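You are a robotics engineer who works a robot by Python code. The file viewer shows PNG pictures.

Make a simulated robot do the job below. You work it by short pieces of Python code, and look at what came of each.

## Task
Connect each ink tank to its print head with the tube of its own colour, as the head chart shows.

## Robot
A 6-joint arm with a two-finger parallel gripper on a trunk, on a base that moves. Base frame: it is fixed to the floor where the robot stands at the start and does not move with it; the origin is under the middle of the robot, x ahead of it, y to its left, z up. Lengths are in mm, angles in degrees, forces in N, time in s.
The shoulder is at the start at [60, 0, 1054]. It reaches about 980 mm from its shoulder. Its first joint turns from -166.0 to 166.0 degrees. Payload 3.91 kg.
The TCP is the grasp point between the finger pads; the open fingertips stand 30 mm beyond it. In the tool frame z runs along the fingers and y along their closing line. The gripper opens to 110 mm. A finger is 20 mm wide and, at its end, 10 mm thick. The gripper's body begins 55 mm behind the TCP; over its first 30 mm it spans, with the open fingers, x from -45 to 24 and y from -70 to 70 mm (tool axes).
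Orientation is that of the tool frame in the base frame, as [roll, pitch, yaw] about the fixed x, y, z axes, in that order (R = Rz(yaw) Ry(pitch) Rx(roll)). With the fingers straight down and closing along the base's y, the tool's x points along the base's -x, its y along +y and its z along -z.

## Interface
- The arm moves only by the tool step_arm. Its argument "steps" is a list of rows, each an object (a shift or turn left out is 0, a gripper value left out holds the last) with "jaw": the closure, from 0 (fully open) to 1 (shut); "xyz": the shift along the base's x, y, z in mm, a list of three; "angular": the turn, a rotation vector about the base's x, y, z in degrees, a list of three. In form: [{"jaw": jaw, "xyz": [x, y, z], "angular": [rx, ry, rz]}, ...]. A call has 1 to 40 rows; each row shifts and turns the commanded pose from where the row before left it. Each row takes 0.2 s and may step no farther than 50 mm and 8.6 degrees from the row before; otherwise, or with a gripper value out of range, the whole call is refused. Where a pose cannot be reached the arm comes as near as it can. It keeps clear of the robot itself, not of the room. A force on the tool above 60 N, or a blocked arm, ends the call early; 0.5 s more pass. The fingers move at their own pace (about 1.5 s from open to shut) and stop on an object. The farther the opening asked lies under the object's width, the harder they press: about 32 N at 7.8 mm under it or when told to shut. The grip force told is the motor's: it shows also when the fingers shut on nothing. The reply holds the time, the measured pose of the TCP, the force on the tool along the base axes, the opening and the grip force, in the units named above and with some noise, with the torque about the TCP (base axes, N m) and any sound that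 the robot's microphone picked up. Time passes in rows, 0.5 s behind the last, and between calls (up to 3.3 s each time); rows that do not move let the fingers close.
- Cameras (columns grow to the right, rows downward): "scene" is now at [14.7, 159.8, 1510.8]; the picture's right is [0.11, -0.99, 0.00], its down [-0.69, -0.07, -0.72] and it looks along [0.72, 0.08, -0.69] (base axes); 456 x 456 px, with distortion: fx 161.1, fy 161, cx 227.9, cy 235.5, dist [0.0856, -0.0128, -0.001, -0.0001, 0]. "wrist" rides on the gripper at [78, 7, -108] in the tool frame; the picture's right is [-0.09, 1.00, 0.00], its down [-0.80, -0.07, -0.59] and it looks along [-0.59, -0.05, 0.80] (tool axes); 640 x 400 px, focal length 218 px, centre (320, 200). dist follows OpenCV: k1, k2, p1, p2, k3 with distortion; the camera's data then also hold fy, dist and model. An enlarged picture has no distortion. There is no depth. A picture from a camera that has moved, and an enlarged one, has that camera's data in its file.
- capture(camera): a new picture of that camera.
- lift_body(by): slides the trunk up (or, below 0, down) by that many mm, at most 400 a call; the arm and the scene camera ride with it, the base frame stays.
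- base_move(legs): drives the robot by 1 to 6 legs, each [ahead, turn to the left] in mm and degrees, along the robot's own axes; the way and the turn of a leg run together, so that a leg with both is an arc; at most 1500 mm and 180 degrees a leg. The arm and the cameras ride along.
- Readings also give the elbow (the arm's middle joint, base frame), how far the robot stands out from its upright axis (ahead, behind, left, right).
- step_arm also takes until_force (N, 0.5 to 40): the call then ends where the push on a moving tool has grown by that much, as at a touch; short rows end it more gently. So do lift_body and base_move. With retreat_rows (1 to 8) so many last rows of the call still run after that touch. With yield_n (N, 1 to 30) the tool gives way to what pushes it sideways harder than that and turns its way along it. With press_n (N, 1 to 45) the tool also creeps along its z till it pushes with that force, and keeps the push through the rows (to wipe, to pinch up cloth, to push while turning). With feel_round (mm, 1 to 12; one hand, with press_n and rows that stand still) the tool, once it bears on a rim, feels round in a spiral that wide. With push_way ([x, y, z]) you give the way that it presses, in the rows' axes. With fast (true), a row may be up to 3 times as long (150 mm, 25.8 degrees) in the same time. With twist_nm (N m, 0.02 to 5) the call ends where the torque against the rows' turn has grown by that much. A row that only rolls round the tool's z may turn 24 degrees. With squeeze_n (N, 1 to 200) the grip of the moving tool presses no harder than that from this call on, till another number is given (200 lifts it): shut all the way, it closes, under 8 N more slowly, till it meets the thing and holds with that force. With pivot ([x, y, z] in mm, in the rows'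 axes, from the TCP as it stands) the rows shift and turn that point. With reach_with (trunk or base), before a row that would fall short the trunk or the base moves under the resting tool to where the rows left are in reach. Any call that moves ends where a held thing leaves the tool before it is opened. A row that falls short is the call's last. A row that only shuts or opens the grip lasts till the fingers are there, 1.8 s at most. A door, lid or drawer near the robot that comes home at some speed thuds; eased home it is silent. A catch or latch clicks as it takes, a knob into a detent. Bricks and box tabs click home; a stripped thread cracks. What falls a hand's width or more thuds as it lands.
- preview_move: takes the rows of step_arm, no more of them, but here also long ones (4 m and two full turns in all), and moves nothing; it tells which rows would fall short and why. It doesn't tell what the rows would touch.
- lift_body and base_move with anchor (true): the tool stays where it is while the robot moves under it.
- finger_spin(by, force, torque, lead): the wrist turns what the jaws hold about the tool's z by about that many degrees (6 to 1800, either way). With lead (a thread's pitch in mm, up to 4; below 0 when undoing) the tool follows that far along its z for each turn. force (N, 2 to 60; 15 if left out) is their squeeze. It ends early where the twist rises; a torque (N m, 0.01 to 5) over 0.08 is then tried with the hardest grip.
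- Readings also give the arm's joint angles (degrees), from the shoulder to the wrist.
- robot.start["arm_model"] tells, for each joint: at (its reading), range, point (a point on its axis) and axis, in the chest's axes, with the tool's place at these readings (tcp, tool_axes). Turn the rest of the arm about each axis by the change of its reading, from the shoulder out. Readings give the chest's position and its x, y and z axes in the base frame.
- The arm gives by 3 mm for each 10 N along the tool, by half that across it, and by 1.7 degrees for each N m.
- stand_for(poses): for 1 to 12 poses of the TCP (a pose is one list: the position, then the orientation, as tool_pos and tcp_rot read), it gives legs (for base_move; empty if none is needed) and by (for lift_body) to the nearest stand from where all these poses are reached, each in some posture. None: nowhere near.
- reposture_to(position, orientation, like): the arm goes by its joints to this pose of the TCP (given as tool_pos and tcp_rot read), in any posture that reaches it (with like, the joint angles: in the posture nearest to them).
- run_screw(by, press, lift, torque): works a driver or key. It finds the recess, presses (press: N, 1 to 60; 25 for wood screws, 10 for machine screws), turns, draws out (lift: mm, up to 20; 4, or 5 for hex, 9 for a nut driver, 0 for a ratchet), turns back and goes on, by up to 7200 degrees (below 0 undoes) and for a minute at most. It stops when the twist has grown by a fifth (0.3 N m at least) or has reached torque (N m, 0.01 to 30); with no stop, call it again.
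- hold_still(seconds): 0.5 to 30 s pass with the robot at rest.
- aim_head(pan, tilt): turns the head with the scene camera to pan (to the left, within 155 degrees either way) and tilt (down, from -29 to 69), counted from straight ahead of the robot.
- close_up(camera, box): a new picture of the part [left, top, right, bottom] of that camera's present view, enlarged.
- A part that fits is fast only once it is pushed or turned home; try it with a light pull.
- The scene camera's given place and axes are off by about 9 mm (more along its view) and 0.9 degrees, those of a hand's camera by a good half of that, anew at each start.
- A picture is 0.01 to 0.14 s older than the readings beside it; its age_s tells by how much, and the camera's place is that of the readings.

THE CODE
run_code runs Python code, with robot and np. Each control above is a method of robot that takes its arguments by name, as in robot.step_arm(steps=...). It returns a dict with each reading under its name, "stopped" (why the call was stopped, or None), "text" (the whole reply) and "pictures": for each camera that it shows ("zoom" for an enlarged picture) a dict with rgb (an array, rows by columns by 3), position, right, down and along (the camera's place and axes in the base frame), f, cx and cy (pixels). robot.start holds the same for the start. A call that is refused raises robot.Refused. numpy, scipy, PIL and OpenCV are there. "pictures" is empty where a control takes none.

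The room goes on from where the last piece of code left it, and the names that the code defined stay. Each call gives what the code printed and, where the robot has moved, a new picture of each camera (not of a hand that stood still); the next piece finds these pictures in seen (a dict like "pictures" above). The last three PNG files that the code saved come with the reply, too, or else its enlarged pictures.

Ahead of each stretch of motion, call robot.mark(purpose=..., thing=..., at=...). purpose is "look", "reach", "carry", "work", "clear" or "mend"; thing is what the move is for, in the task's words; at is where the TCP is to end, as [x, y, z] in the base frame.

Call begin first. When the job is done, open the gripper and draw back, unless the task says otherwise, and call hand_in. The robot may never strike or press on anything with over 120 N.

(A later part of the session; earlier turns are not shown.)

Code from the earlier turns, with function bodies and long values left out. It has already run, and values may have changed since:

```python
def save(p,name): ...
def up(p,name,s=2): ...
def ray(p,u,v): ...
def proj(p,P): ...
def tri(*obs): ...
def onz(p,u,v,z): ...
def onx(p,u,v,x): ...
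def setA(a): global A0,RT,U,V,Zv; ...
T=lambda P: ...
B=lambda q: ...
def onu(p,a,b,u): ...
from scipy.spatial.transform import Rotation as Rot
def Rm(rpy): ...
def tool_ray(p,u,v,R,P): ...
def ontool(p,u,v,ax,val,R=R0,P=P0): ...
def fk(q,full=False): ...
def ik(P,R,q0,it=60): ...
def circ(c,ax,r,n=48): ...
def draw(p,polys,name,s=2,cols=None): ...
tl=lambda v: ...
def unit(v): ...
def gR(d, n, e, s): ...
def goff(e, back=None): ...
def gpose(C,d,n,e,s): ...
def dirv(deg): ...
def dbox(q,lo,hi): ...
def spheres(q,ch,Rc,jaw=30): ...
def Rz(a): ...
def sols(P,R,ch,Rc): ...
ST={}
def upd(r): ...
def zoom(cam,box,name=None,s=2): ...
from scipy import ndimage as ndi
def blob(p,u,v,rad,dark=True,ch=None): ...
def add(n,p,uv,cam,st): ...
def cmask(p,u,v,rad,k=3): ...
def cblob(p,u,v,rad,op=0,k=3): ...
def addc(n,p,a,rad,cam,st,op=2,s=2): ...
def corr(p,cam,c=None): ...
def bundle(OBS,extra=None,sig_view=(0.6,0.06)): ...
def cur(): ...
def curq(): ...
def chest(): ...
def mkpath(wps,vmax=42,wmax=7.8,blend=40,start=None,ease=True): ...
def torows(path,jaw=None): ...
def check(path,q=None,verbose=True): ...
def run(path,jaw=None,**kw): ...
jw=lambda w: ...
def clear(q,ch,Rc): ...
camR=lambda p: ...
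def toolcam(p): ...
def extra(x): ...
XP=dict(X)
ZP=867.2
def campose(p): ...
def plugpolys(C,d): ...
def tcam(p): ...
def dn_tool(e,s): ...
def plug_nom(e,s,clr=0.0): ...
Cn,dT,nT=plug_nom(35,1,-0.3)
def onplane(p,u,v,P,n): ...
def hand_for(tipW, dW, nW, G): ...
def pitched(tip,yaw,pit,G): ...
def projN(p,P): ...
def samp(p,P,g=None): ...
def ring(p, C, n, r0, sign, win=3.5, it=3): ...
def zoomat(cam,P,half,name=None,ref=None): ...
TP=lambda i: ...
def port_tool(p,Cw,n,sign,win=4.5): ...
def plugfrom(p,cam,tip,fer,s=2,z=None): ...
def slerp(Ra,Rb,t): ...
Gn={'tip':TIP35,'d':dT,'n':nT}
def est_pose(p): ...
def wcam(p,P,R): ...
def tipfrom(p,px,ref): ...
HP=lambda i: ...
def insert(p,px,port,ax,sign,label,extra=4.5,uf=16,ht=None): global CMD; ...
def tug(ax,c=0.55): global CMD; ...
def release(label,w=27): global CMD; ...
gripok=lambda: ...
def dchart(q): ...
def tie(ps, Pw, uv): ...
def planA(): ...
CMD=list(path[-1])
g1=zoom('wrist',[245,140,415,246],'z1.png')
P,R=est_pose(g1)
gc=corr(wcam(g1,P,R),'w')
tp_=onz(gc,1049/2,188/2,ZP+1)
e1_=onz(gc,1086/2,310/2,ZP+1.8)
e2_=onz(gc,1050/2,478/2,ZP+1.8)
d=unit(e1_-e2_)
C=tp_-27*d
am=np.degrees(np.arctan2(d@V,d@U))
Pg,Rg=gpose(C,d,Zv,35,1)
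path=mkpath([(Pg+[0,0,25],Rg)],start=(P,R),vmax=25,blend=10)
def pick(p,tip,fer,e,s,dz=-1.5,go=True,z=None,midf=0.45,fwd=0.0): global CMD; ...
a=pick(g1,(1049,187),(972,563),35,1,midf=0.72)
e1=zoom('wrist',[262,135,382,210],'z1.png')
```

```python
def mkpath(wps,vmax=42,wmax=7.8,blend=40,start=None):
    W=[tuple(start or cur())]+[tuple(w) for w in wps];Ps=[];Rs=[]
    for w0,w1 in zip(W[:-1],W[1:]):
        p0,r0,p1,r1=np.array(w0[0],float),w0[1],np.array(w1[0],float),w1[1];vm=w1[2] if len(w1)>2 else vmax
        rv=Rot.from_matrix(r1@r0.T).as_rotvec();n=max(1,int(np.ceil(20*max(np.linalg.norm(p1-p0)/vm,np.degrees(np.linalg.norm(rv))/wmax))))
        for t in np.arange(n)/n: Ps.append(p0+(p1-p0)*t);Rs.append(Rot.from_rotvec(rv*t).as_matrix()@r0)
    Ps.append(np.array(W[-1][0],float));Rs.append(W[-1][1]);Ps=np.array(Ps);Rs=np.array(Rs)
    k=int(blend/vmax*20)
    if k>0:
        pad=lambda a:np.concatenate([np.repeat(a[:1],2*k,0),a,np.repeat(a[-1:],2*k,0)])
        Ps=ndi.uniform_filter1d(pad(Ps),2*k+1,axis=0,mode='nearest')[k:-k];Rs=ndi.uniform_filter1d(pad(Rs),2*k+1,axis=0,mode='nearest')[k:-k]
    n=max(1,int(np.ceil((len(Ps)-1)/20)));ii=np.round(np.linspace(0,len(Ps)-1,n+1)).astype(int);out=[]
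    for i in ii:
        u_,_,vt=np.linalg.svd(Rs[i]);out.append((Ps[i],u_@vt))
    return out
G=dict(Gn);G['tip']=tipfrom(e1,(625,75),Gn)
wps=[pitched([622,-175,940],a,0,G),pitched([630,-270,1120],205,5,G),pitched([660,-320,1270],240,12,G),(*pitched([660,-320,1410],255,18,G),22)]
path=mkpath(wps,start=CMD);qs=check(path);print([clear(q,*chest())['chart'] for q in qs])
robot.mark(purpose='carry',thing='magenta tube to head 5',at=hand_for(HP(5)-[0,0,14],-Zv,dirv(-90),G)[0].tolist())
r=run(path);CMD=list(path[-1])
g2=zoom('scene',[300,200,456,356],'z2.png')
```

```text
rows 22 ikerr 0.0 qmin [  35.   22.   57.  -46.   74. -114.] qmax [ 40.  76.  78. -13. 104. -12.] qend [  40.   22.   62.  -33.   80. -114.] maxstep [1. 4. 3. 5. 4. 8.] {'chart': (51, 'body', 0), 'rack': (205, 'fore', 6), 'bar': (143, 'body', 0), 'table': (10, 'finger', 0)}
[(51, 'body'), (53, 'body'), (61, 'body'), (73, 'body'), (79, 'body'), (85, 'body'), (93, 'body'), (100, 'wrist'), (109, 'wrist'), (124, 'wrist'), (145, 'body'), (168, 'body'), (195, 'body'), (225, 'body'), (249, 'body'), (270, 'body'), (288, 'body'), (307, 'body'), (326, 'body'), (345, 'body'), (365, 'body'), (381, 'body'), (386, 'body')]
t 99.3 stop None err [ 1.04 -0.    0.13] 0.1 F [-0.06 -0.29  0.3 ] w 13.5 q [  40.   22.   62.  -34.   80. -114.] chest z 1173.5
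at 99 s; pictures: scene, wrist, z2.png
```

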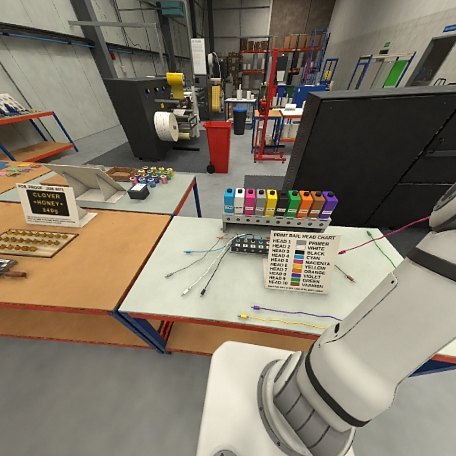

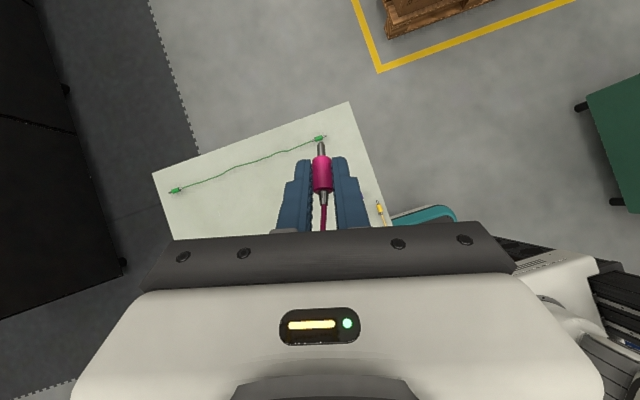

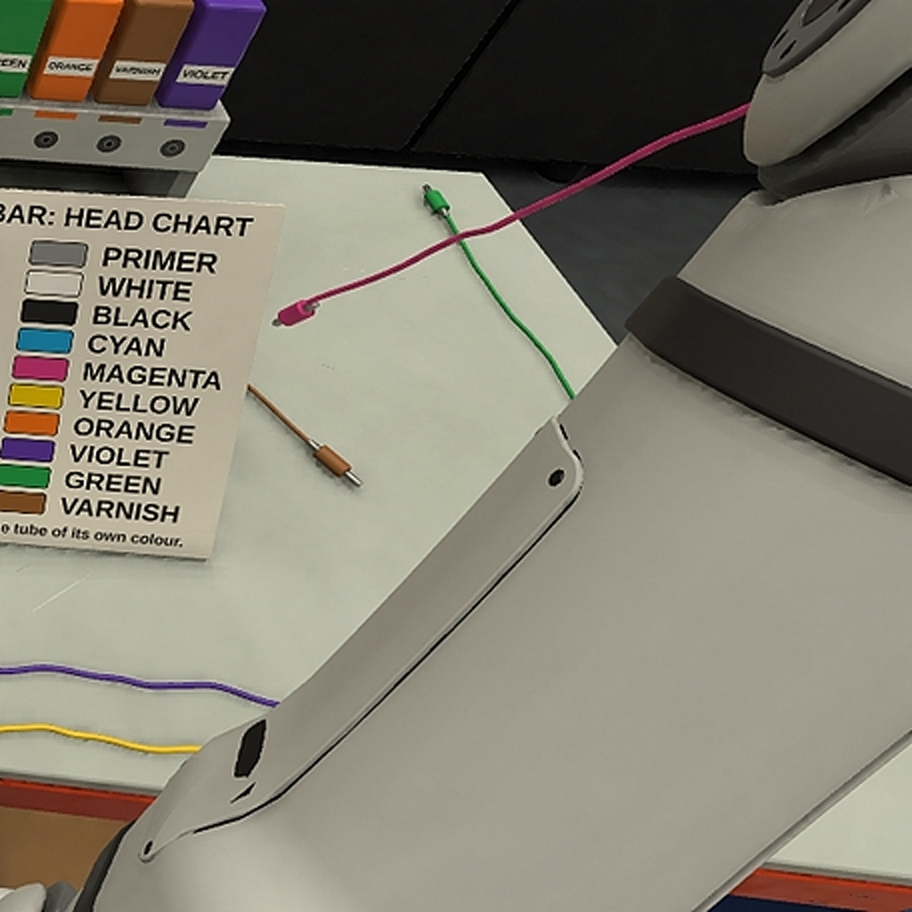

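```python
plugfrom(g2,'s',(360,485),(313,444))
g2b=zoom('scene',[300,200,456,356],'z2.png')
print(T(onu(corr(g2,'s'),275/2,323/2,750)),T(onu(corr(g2,'s'),275/2,323/2,850)))
```

```text
plug [ 783.86 -225.68  867.2 ] dir -147.8 len 45.6
[ 750.    -69.71 1080.39] [ 850.   -153.34  970.35]
at 103 s; pictures: z2.png
```

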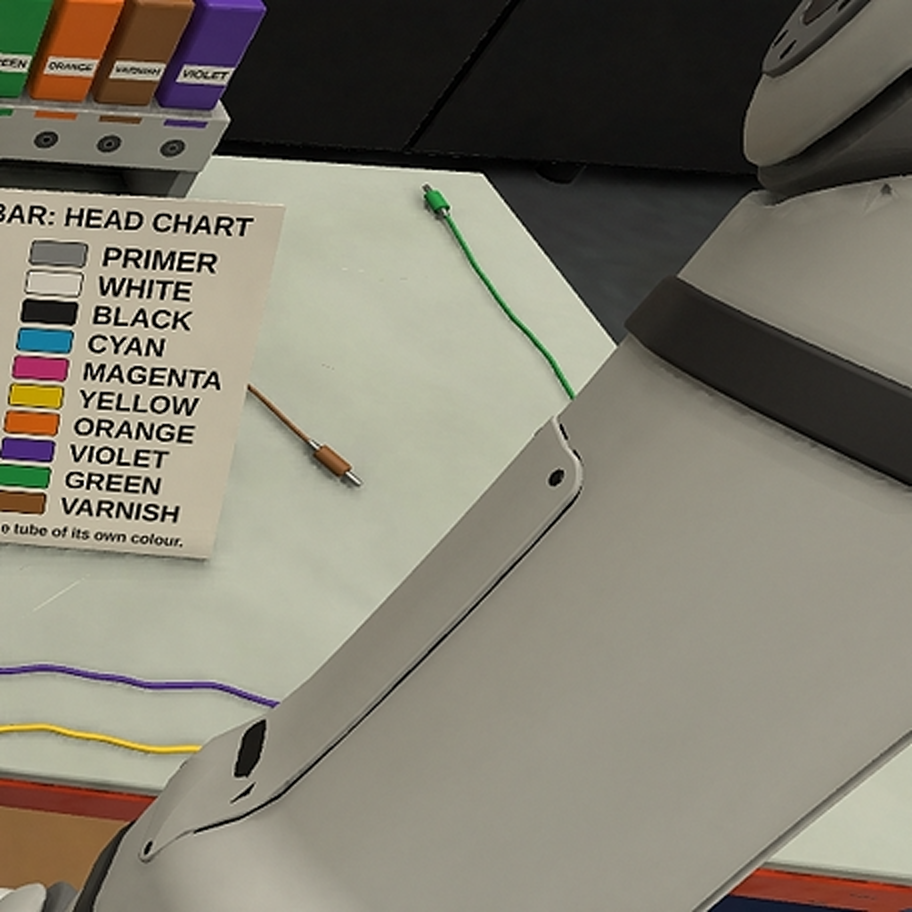

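```python
p=robot.capture(camera='scene')['pictures']['scene'];g2b=zoom('scene',[300,200,456,356],'z2.png');w_=robot.capture(camera='wrist')['pictures']['wrist'];up(w_,'z1.png')
```

```text
at 106 s; pictures: z2.png, z1.png
```

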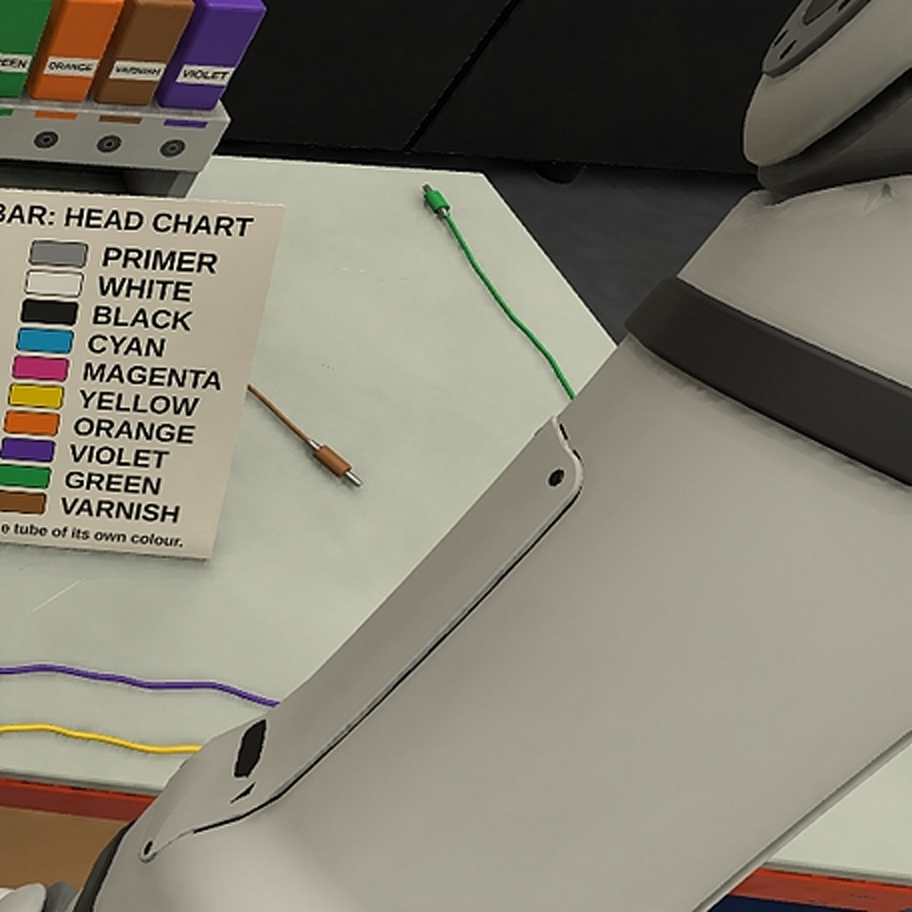

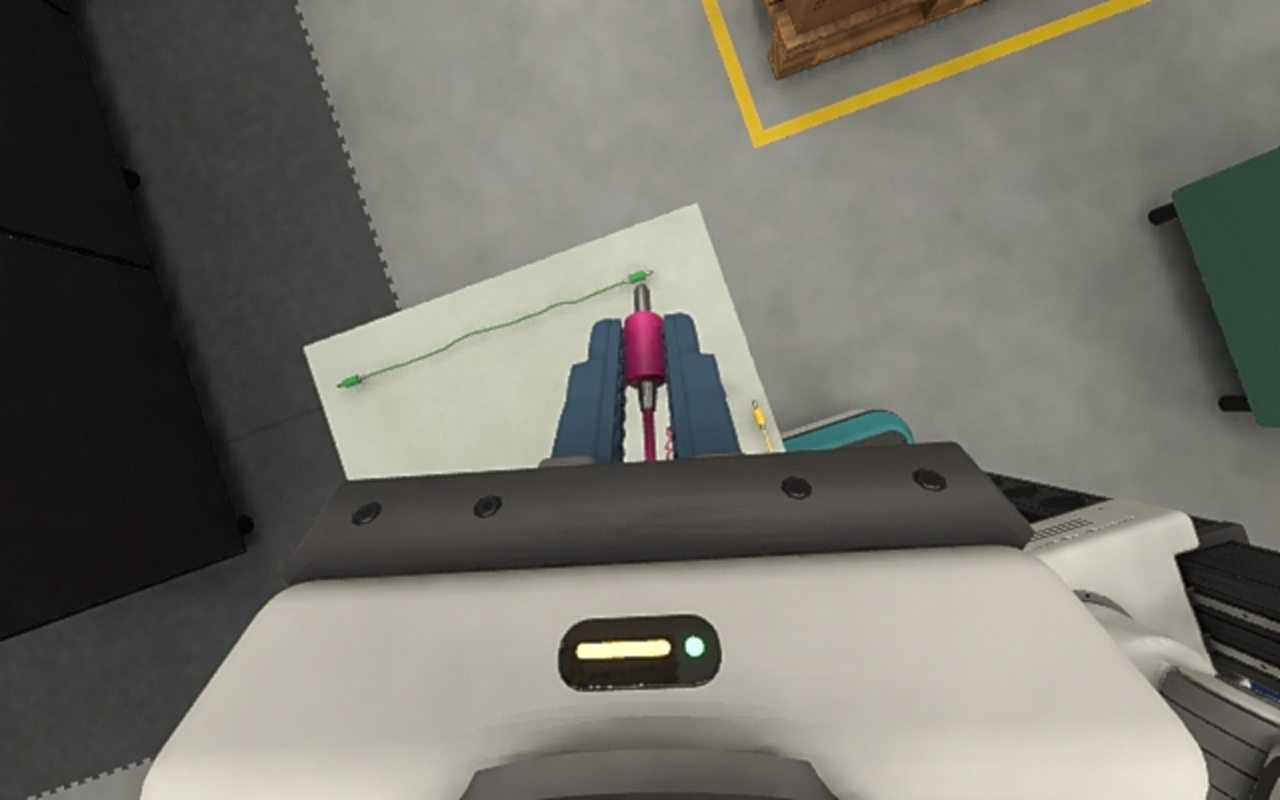

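```python
print(T(onz(corr(w_,'w'),335,220,940)))
g2b=zoom('scene',[300,200,456,356],'z2.png');w2=zoom('wrist',[250,150,400,244],'z1.png')
```

```text
[ 674.16 -217.04  940.  ]
at 108 s; pictures: z2.png, z1.png
```

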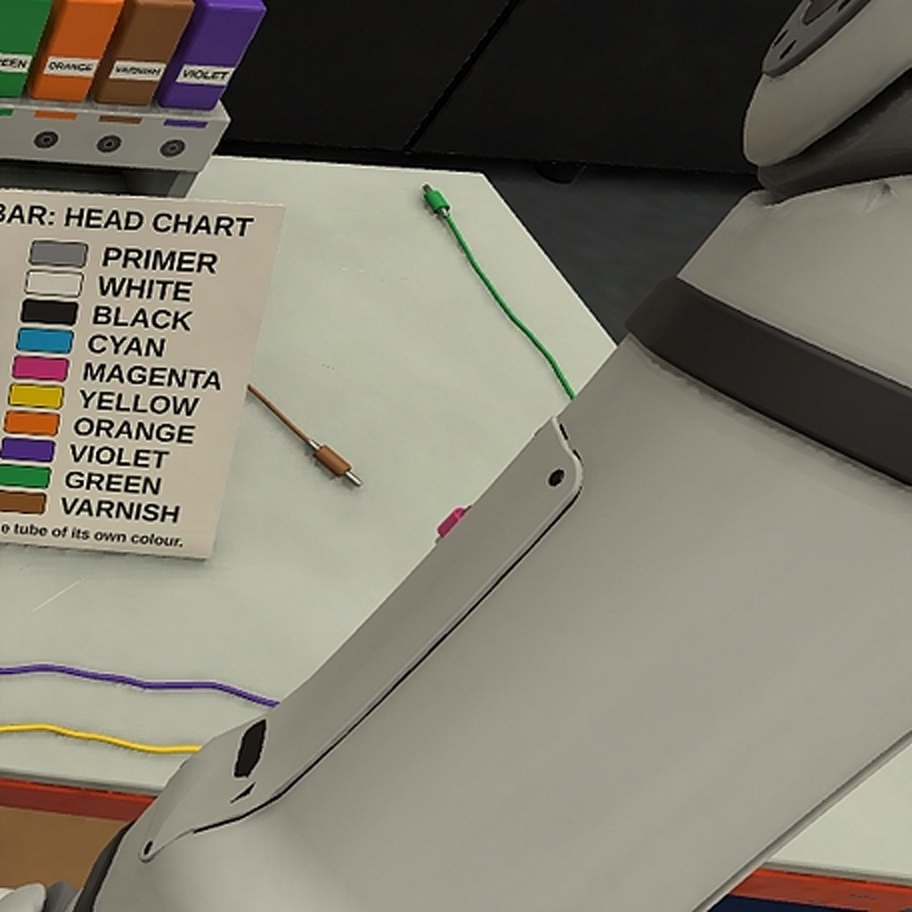

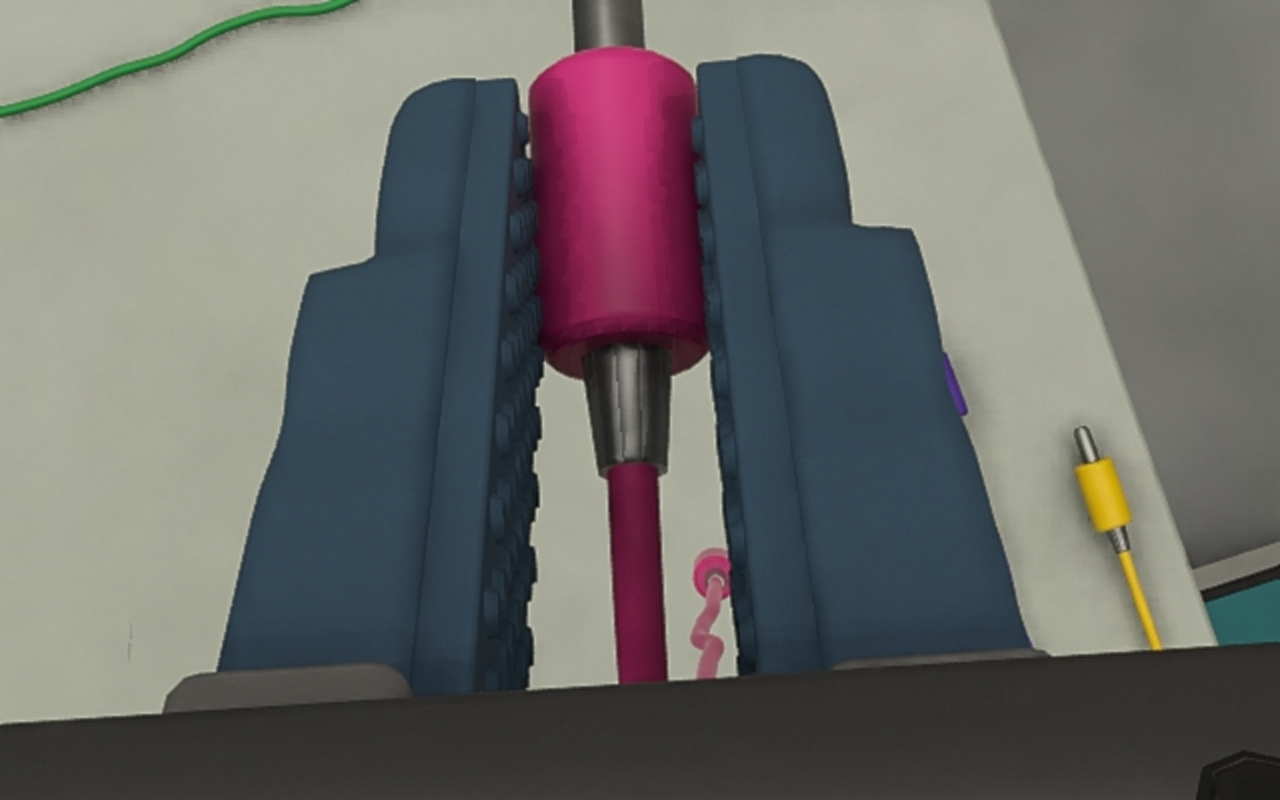

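```python
wps=[(*pitched([600,-260,1405],265,20,G),28),pitched([575,120,1400],280,22,G),pitched([690,480,1395],294,25,G),(*pitched([735,560,1380],298,27,G),28),(*pitched([775,505,1310],298,32,G),28),pitched([885,310,1130],290,55,G),pitched(T(HP(5))+[0,5,95],270,85,G),pitched(T(HP(5))+[0,0,45],270,90,G),pitched(T(HP(5))+[0,0,10],270,90,G)]
path=mkpath(wps,start=CMD,vmax=48);qs=check(path);print([clear(q,*chest())['chart'] for q in qs[-14:]])
```

```text
rows 41 ikerr 0.0 qmin [ -52.  -19.   43.  -33.   65. -123.] qmax [ 41.  60. 108.  38. 112. -69.] qend [  12.   60.   69.   38.   66. -123.] maxstep [10.  6.  9.  7.  6.  6.] {'chart': (44, 'body', 41), 'rack': (52, 'body', 41), 'bar': (47, 'finger', 41), 'table': (98, 'finger', 41)}
[(341, 'finger'), (295, 'finger'), (252, 'finger'), (207, 'finger'), (165, 'finger'), (124, 'finger'), (90, 'finger'), (65, 'finger'), (56, 'finger'), (48, 'body'), (52, 'body'), (51, 'body'), (46, 'body'), (44, 'body')]
at 108 s; pictures: none, as the robot has not moved
```

```python
path=mkpath(wps,start=CMD,vmax=49.5,blend=35);print(len(path)-1,max(np.linalg.norm(r_['xyz']) for r_ in torows(path)))
r=run(path);CMD=list(path[-1])
f1=zoom('wrist',[250,90,394,180],'z1.png')
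f2=zoom('scene',[150,190,290,330],'z2.png')
```

```text
40 49.35156279187114
t 116.3 stop None err [ 0.13 -0.74 -1.15] 0.27 F [-0.86 -0.23  0.4 ] w 13.4 q [  12.   60.   69.   38.   65. -123.] chest z 1173.5
at 117 s; pictures: scene, wrist, z1.png, z2.png
```

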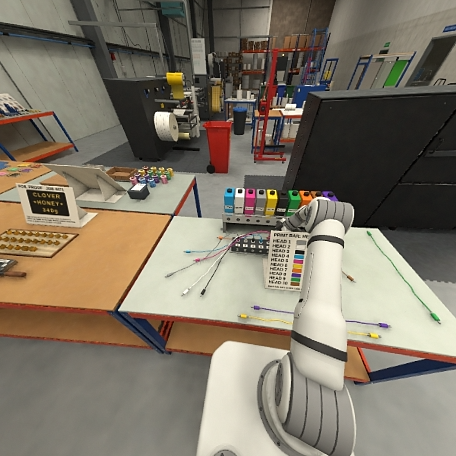

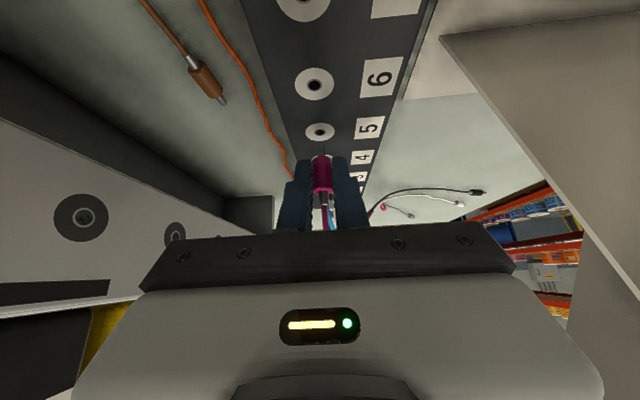

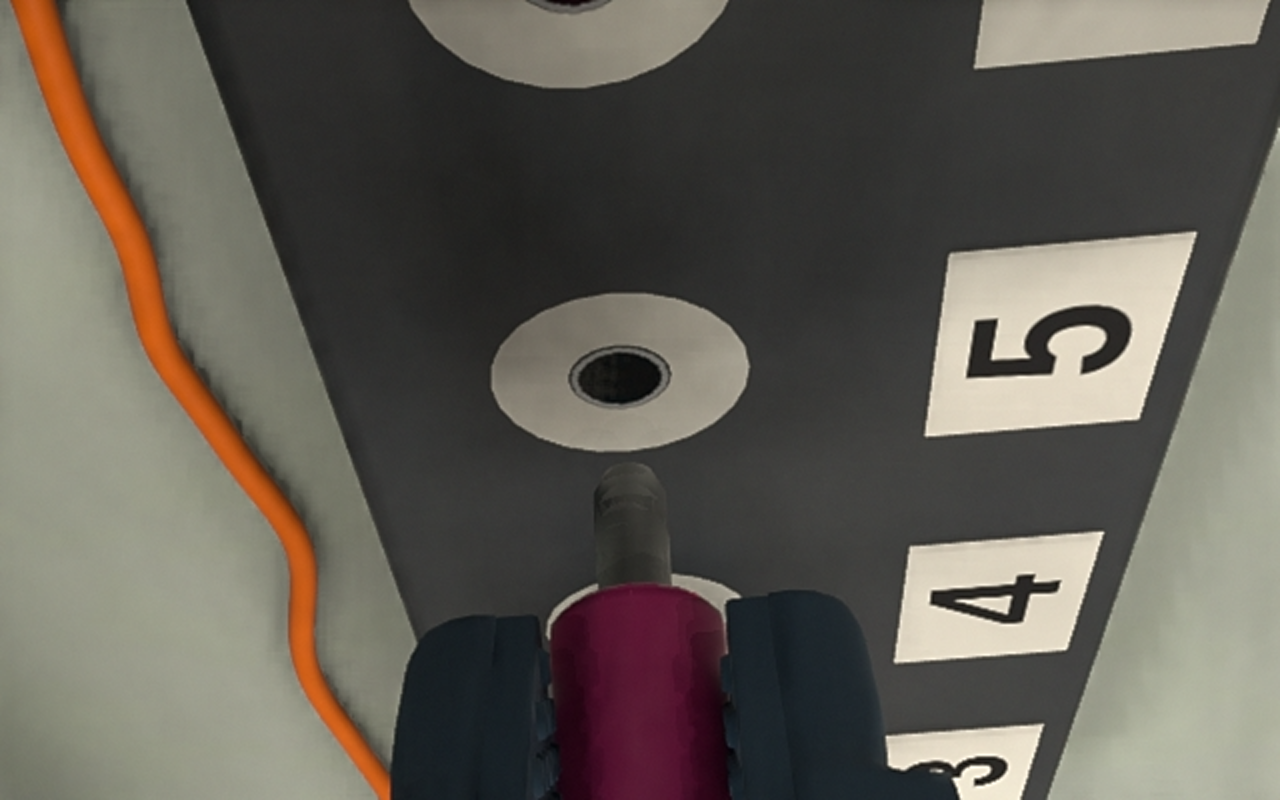

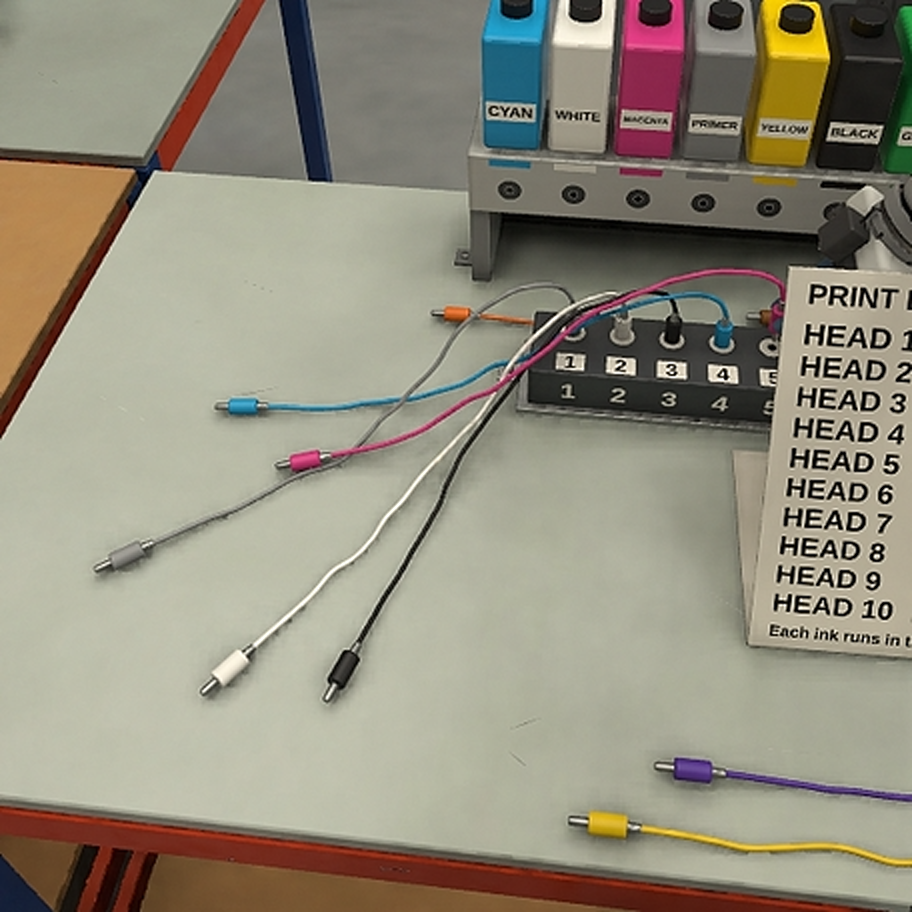

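```python
ok=insert(f1,(630,462),HP(5),-Zv,1,'push magenta plug into head 5')
if ok:tug(-Zv)
f6=zoom('wrist',[270,115,377,182]);ht=port_tool(f6,HP(5),Zv,1);print('hole-tip',T(cur()[1]@(ht-G['tip'])))
for n,a_,b_ in [('yelL',(568,820),(641,828)),('vioL',(654,765),(725,774)),('mag',(275,465),(332,456)),('cyan',(216,406),(268,407)),('white',(201,694),(252,648)),('black',(326,701),(359,643)),('orange',(431,313),(483,315))]:print(n,end=' ');plugfrom(f2,'s',a_,b_)
```

```text
ring r 11.49 share 1.0 rms 0.04 world [947.34 183.13 914.39]
lateral [0.53 0.42 0.  ] gap 10.2 axis [ 0.  0. -1.]
stop None ['heard: snap'] F [-3.33  0.68  8.4 ] tq [0.14, 0.16, 0.04]
tug 6.3 F [-2.16 -0.07 -3.2 ] []
ring r 11.42 share 0.44 rms 0.04 world [946.13 183.55 913.95]
hole-tip [ 0.22  0.48 14.05]
yelL plug [527.82 312.3  867.2 ] dir 90.3 len 49.8
vioL plug [571.16 254.2  867.2 ] dir 89.0 len 49.8
mag plug [807.94 592.28 867.2 ] dir 107.7 len 50.4
cyan plug [862.47 664.68 867.2 ] dir 94.8 len 48.7
white plug [608.98 602.28 867.2 ] dir 145.6 len 48.6
black plug [618.25 515.39 867.2 ] dir 163.1 len 50.4
orange plug [1005.11  482.82  867.2 ] dir 93.1 len 52.9
at 120 s; pictures: scene, wrist, 148_zoom.png
```

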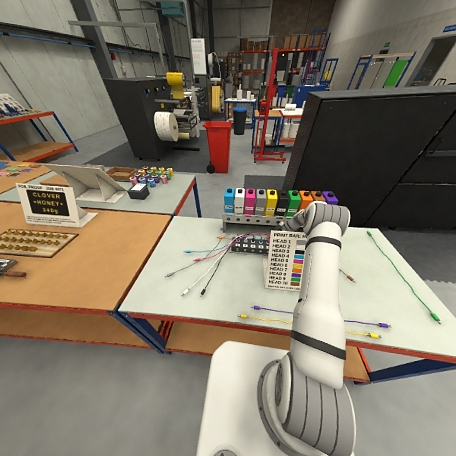

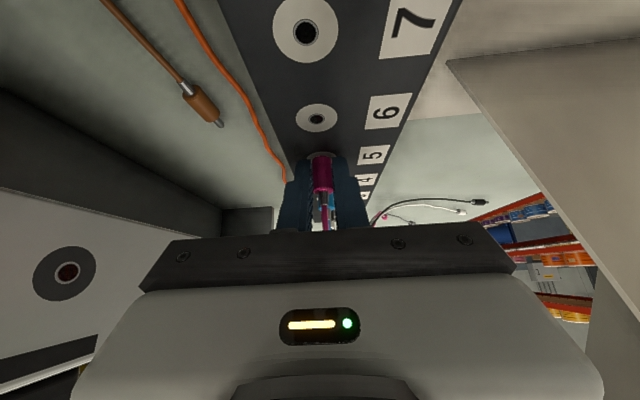

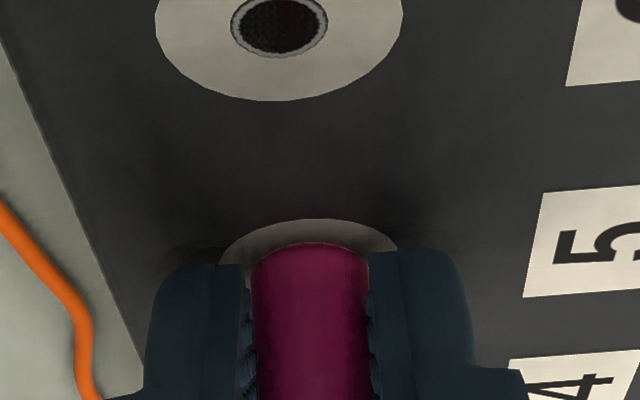

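```python
C=XP['p_yelR'].copy();C[2]=ZP;Pg,Rg=gpose(C,dirv(-90),Zv,35,1)
def planA():
    P,R=CMD
    return mkpath([(P-R[:,2]*20+[0,0,35],R),(B([945,140,1130]),slerp(R,Rg,0.12)),(B([840,20,1240]),slerp(R,Rg,0.4)),(B([590,-150,1080]),slerp(R,Rg,0.85)),(Pg+[0,0,45],Rg)],start=CMD)
pa=planA();qs=check(pa);print([clear(q,*chest())['chart'][0] for q in qs]);print(robot.preview_move(steps=torows(pa))['text'])
def planB(start):
    return mkpath([pitched([528,-215,950],270,0,G),pitched([545,10,1210],275,12,G),pitched([575,230,1335],290,22,G),(*pitched([665,415,1345],310,27,G),30),(*pitched([725,360,1290],310,35,G),30),pitched([890,215,1195],290,60,G),pitched(T(HP(6))+[0,8,140],270,82,G),pitched(T(HP(6))+[0,0,45],270,90,G),pitched(T(HP(6))+[0,0,10],270,90,G)],start=start,vmax=46)
G=dict(Gn);pb=planB((Pg,Rg));q2=check(pb,qs[-1]);print([clear(q,*chest())['chart'][0] for q in q2]);print(q2[::3].round())
```

```text
rows 23 ikerr 0.0 qmin [  12.   15.   67. -134.   33. -124.] qmax [ 40.  62. 140.  38.  74.   5.] qend [  40.   47.  139. -134.   59.    5.] maxstep [ 3.  8.  8. 19.  8. 18.] {'chart': (36, 'fore', 0), 'rack': (52, 'body', 0), 'bar': (24, 'finger', 0), 'table': (56, 'finger', 23)}
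[36, 42, 47, 52, 57, 68, 67, 58, 62, 79, 92, 80, 68, 71, 86, 102, 120, 139, 150, 149, 143, 137, 132, 131]
every row is in reach
rows 40 ikerr 38.1 qmin [ -47.  -21.   65. -135.   44. -124.] qmax [ 40.  61. 147.  36.  91.   9.] qend [  16.   61.   65.   36.   69. -124.] maxstep [ 7.  9.  6. 14.  7. 13.] {'chart': (44, 'body', 40), 'rack': (52, 'body', 40), 'bar': (48, 'finger', 40), 'table': (11, 'finger', 0)}
[109, 114, 130, 148, 166, 174, 187, 205, 226, 250, 267, 280, 289, 299, 309, 321, 335, 341, 342, 345, 351, 359, 369, 370, 348, 321, 291, 258, 219, 185, 153, 130, 111, 91, 72, 69, 65, 57, 51, 46, 44]
[[  40.   55.  136. -135.   62.    9.]
 [  37.   38.  144. -128.   55.    2.]
 [  24.   12.  147. -102.   44.  -22.]
 [   8.  -10.  147.  -62.   52.  -58.]
 [ -11.  -20.  137.  -43.   71.  -71.]
 [ -31.  -19.  123.  -34.   86.  -71.]
 [ -41.  -11.  111.  -30.   90.  -72.]
 [ -46.   -2.  100.  -29.   89.  -76.]
 [ -43.    4.   94.  -26.   84.  -84.]
 [ -29.    7.   96.  -18.   75.  -95.]
 [ -11.   19.   85.   -4.   74. -106.]
 [   2.   34.   72.   10.   77. -110.]
 [  12.   48.   67.   27.   74. -113.]
 [  16.   60.   65.   36.   70. -124.]]
at 120 s; pictures: scene, wrist
```

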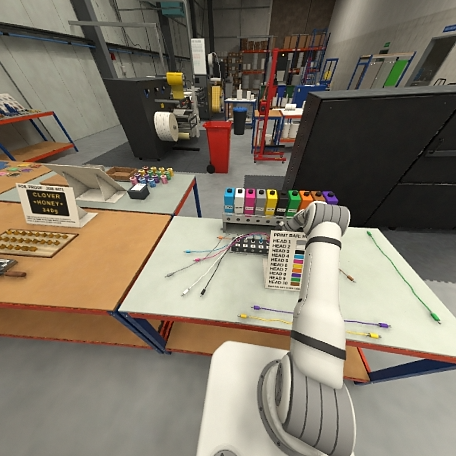

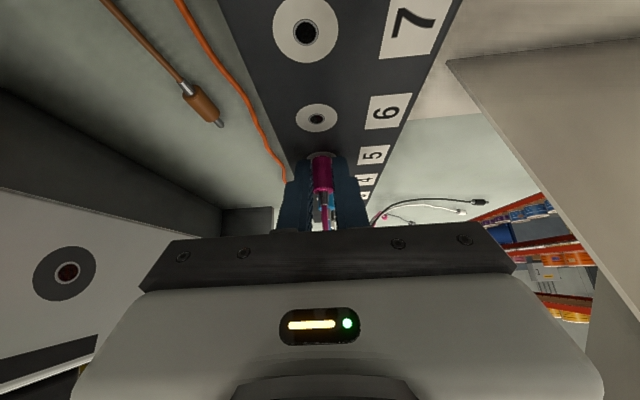

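```python
def planB(start):
    return mkpath([pitched([535,-218,940],270,0,G),pitched([600,-70,1130],272,10,G),pitched([610,210,1325],288,22,G),(*pitched([665,415,1345],310,27,G),30),(*pitched([725,360,1290],310,35,G),30),pitched([890,215,1195],290,60,G),pitched(T(HP(6))+[0,8,140],270,82,G),pitched(T(HP(6))+[0,0,45],270,90,G),pitched(T(HP(6))+[0,0,10],270,90,G)],start=start,vmax=48)
pb=planB((Pg,Rg));q2=check(pb,qs[-1])
release('magenta plug in head 5')
path=planA();robot.mark(purpose='reach',thing='yellow tube, head end',at=Pg.tolist());r=run(path);CMD=list(path[-1])
g1=zoom('wrist',[245,140,415,246],'z1.png')
```

```text
rows 38 ikerr 0.0 qmin [ -47.  -14.   65. -135.   44. -124.] qmax [ 40.  61. 144.  36.  88.   9.] qend [  16.   61.   65.   36.   69. -124.] maxstep [ 7.  8.  7. 14.  6. 13.] {'chart': (44, 'body', 38), 'rack': (52, 'body', 38), 'bar': (48, 'finger', 38), 'table': (11, 'finger', 0)}
t 126.8 stop None err [ 1.68 -1.24  0.8 ] 0.68 F [ 0.41 -0.49  0.6 ] w 27.6 q [  40.   46.  139. -134.   58.    6.] chest z 1173.9
at 127 s; pictures: scene, wrist, z1.png
```

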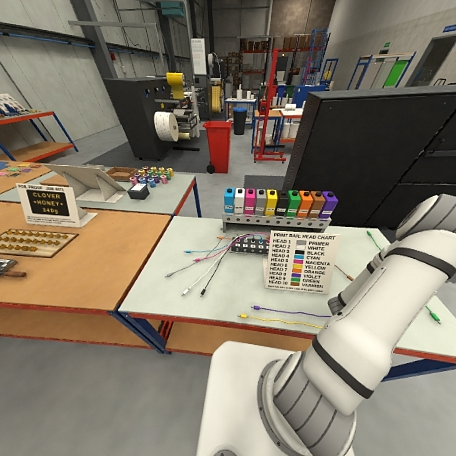

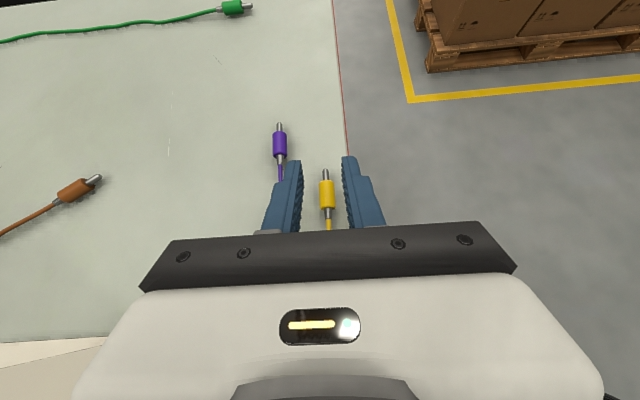

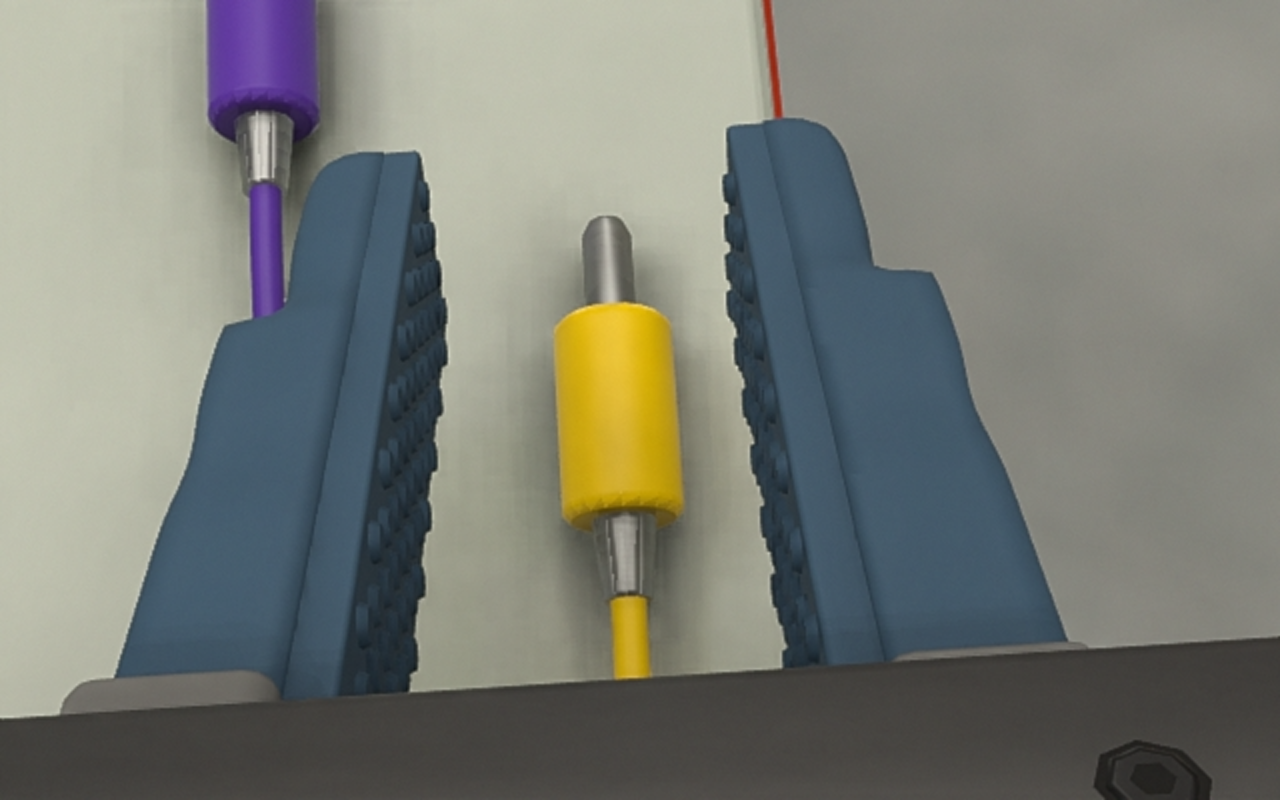

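```python
a=pick(g1,(606,216),(629,598),35,1,dz=-1.3)
assert gripok()
G=dict(Gn);path=planB(CMD);qs=check(path);pv=robot.preview_move(steps=torows(path))['text'];print(pv);assert 'every row' in pv
robot.mark(purpose='carry',thing='yellow tube to head 6',at=hand_for(HP(6)-[0,0,14],-Zv,dirv(-90),G)[0].tolist())
r=run(path);CMD=list(path[-1])
f1=zoom('wrist',[250,90,394,180],'z1.png')
f2=zoom('scene',[150,190,290,330],'z2.png')
```

```text
plug [ 525.44 -201.14  867.2 ] dir -90.2 len 50.2
delta [ -1.15  -0.16 -46.92] [-0.51  0.34 -0.32]
rows 5 ikerr 0.0 qmin [  40.   46.  136. -135.   59.    6.] qmax [  40.   55.  139. -134.   62.    9.] qend [  40.   55.  136. -135.   62.    9.] maxstep [0. 2. 1. 0. 1. 1.] {'chart': (108, 'body', 5), 'rack': (458, 'fore', 5), 'bar': (309, 'body', 4), 'table': (10, 'finger', 5)}
t 128.1 stop None err [-0.17 -0.83  0.5 ] 0.31 F [-0.78  0.16 -1.3 ] w 27.6 q [  40.   55.  136. -135.   62.    9.] chest z 1173.8
grip 13.0 32.0 F [ 1.16  0.17 -0.4 ]
rows 38 ikerr 0.0 qmin [ -47.  -14.   65. -135.   44. -124.] qmax [ 40.  61. 144.  36.  88.   9.] qend [  16.   61.   65.   36.   69. -124.] maxstep [ 7.  8.  7. 14.  6. 13.] {'chart': (44, 'body', 38), 'rack': (52, 'body', 38), 'bar': (48, 'finger', 38), 'table': (10, 'finger', 0)}
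every row is in reach
t 137.6 stop None err [ 0.99 -0.51  0.11] 0.6 F [-0.02 -0.1  -0.6 ] w 13.0 q [  16.   61.   65.   36.   69. -124.] chest z 1173.8
at 138 s; pictures: scene, wrist, z1.png, z2.png
```

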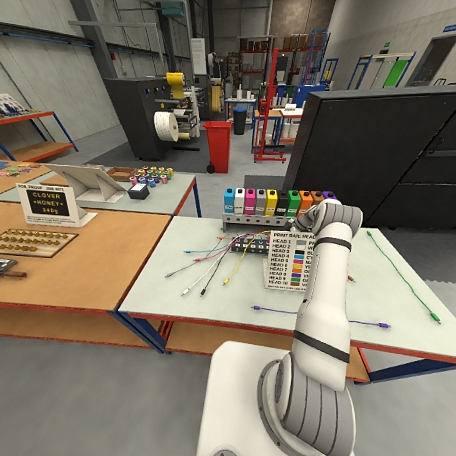

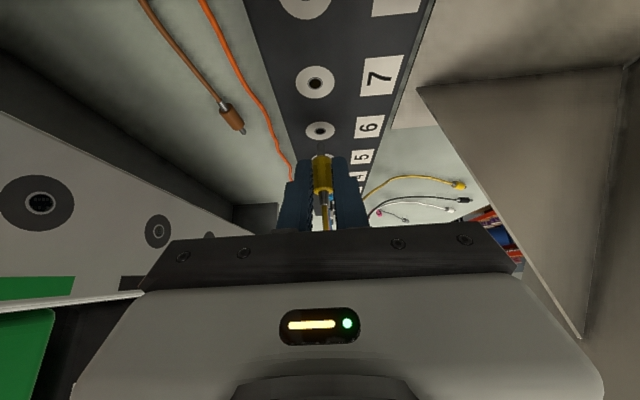

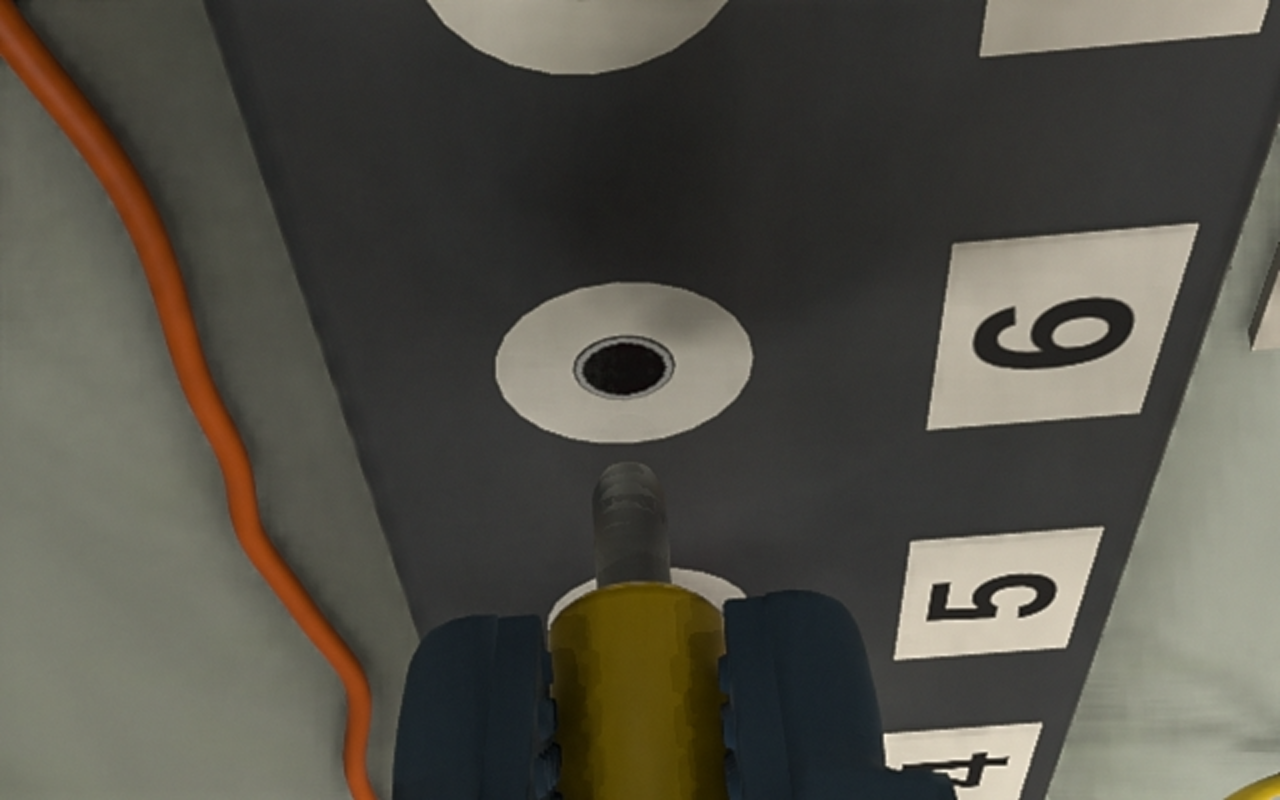

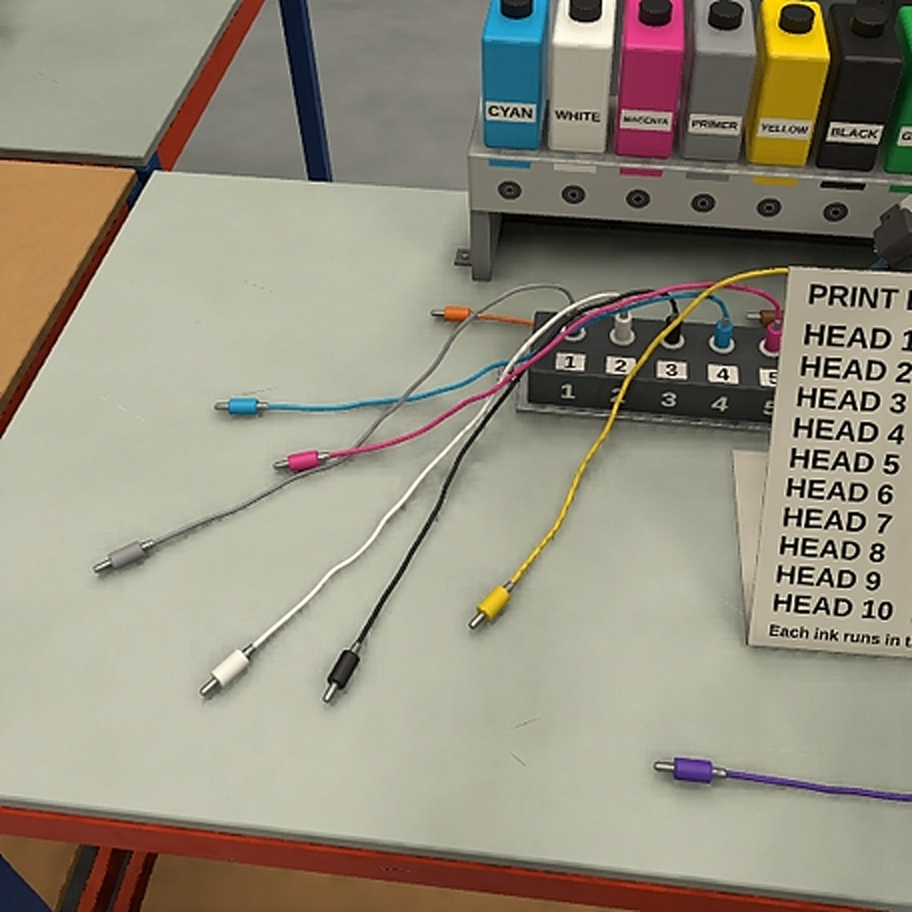

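```python
G['tip']=G['tip']-0.5*nT
ok=insert(f1,(628,461),HP(6),-Zv,1,'push yellow plug into head 6')
if ok:tug(-Zv)
f6=zoom('wrist',[270,115,377,182]);ht=port_tool(f6,HP(6),Zv,1);print('hole-tip',T(cur()[1]@(ht-G['tip'])))
plugfrom(f2,'s',(470,627),(514,583))
o1=zoom('scene',[205,222,245,262],'z1.png')
```

```text
ring r 11.55 share 1.0 rms 0.04 world [947.06 137.33 915.01]
lateral [-0.06 -0.    0.  ] gap 10.8 axis [ 0.   -0.01 -1.  ]
stop None [] F [ 1.46  3.68 12.3 ] tq [0.37, -0.03, 0.0]
ring r 11.42 share 0.66 rms 0.04 world [947.23 137.82 913.9 ]
hole-tip [ 0.22 -0.35 10.95]
plug [685.99 408.99 867.2 ] dir 144.6 len 51.9
at 140 s; pictures: scene, wrist, z1.png
```

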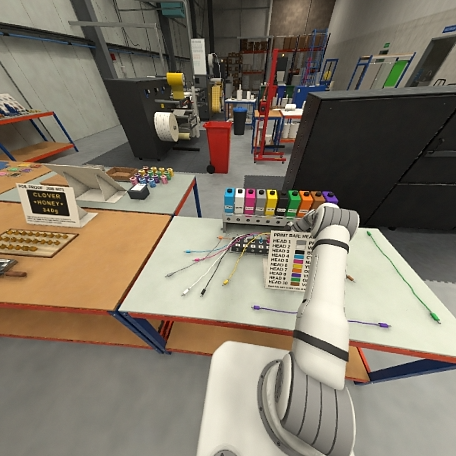

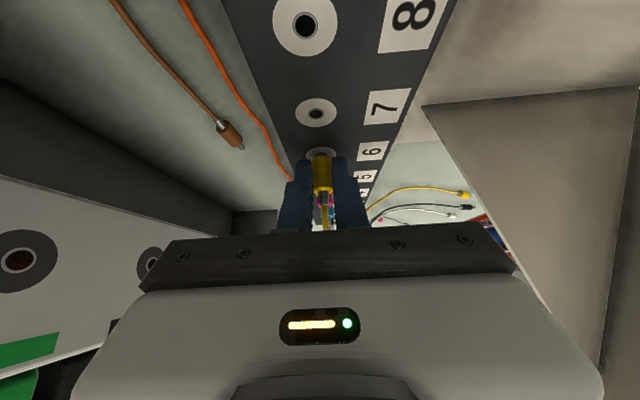

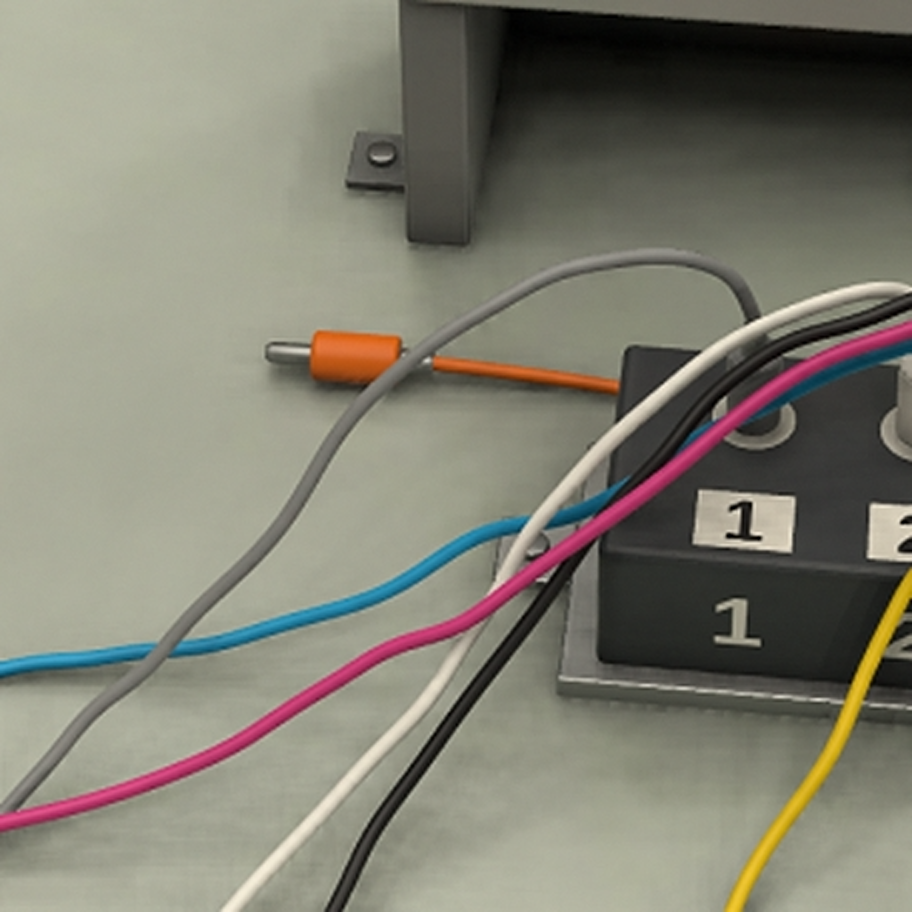

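```python
def more(ax,lat=np.zeros(3),L=3.0,uf=10):
    global CMD
    r=upd(robot.step_arm(steps=[{'xyz':(lat+ax*L/3).tolist()}]+[{'xyz':(ax*L/3).tolist()}]*2,until_force=uf));CMD[0]=CMD[0]+lat+ax*L
    h=[l for l in r['text'].split('\n') if 'heard' in l];print(r['stopped'],h,T(ST['force']));return any('snap' in a for a in h)
ok=more(-Zv,V*1.0)
if ok:tug(-Zv)
f6=zoom('wrist',[270,115,377,182],'z1.png');ht=port_tool(f6,HP(6),Zv,1);print('hole-tip',T(cur()[1]@(ht-G['tip'])))
```

```text
None ['heard: snap'] [1.28 1.78 9.9 ]
tug 7.1 F [ 3.2   0.68 -3.8 ] []
ring r 11.63 share 0.42 rms 0.04 world [946.79 137.4  915.41]
hole-tip [ 0.2  -0.14 14.95]
at 142 s; pictures: scene, wrist, z1.png
```

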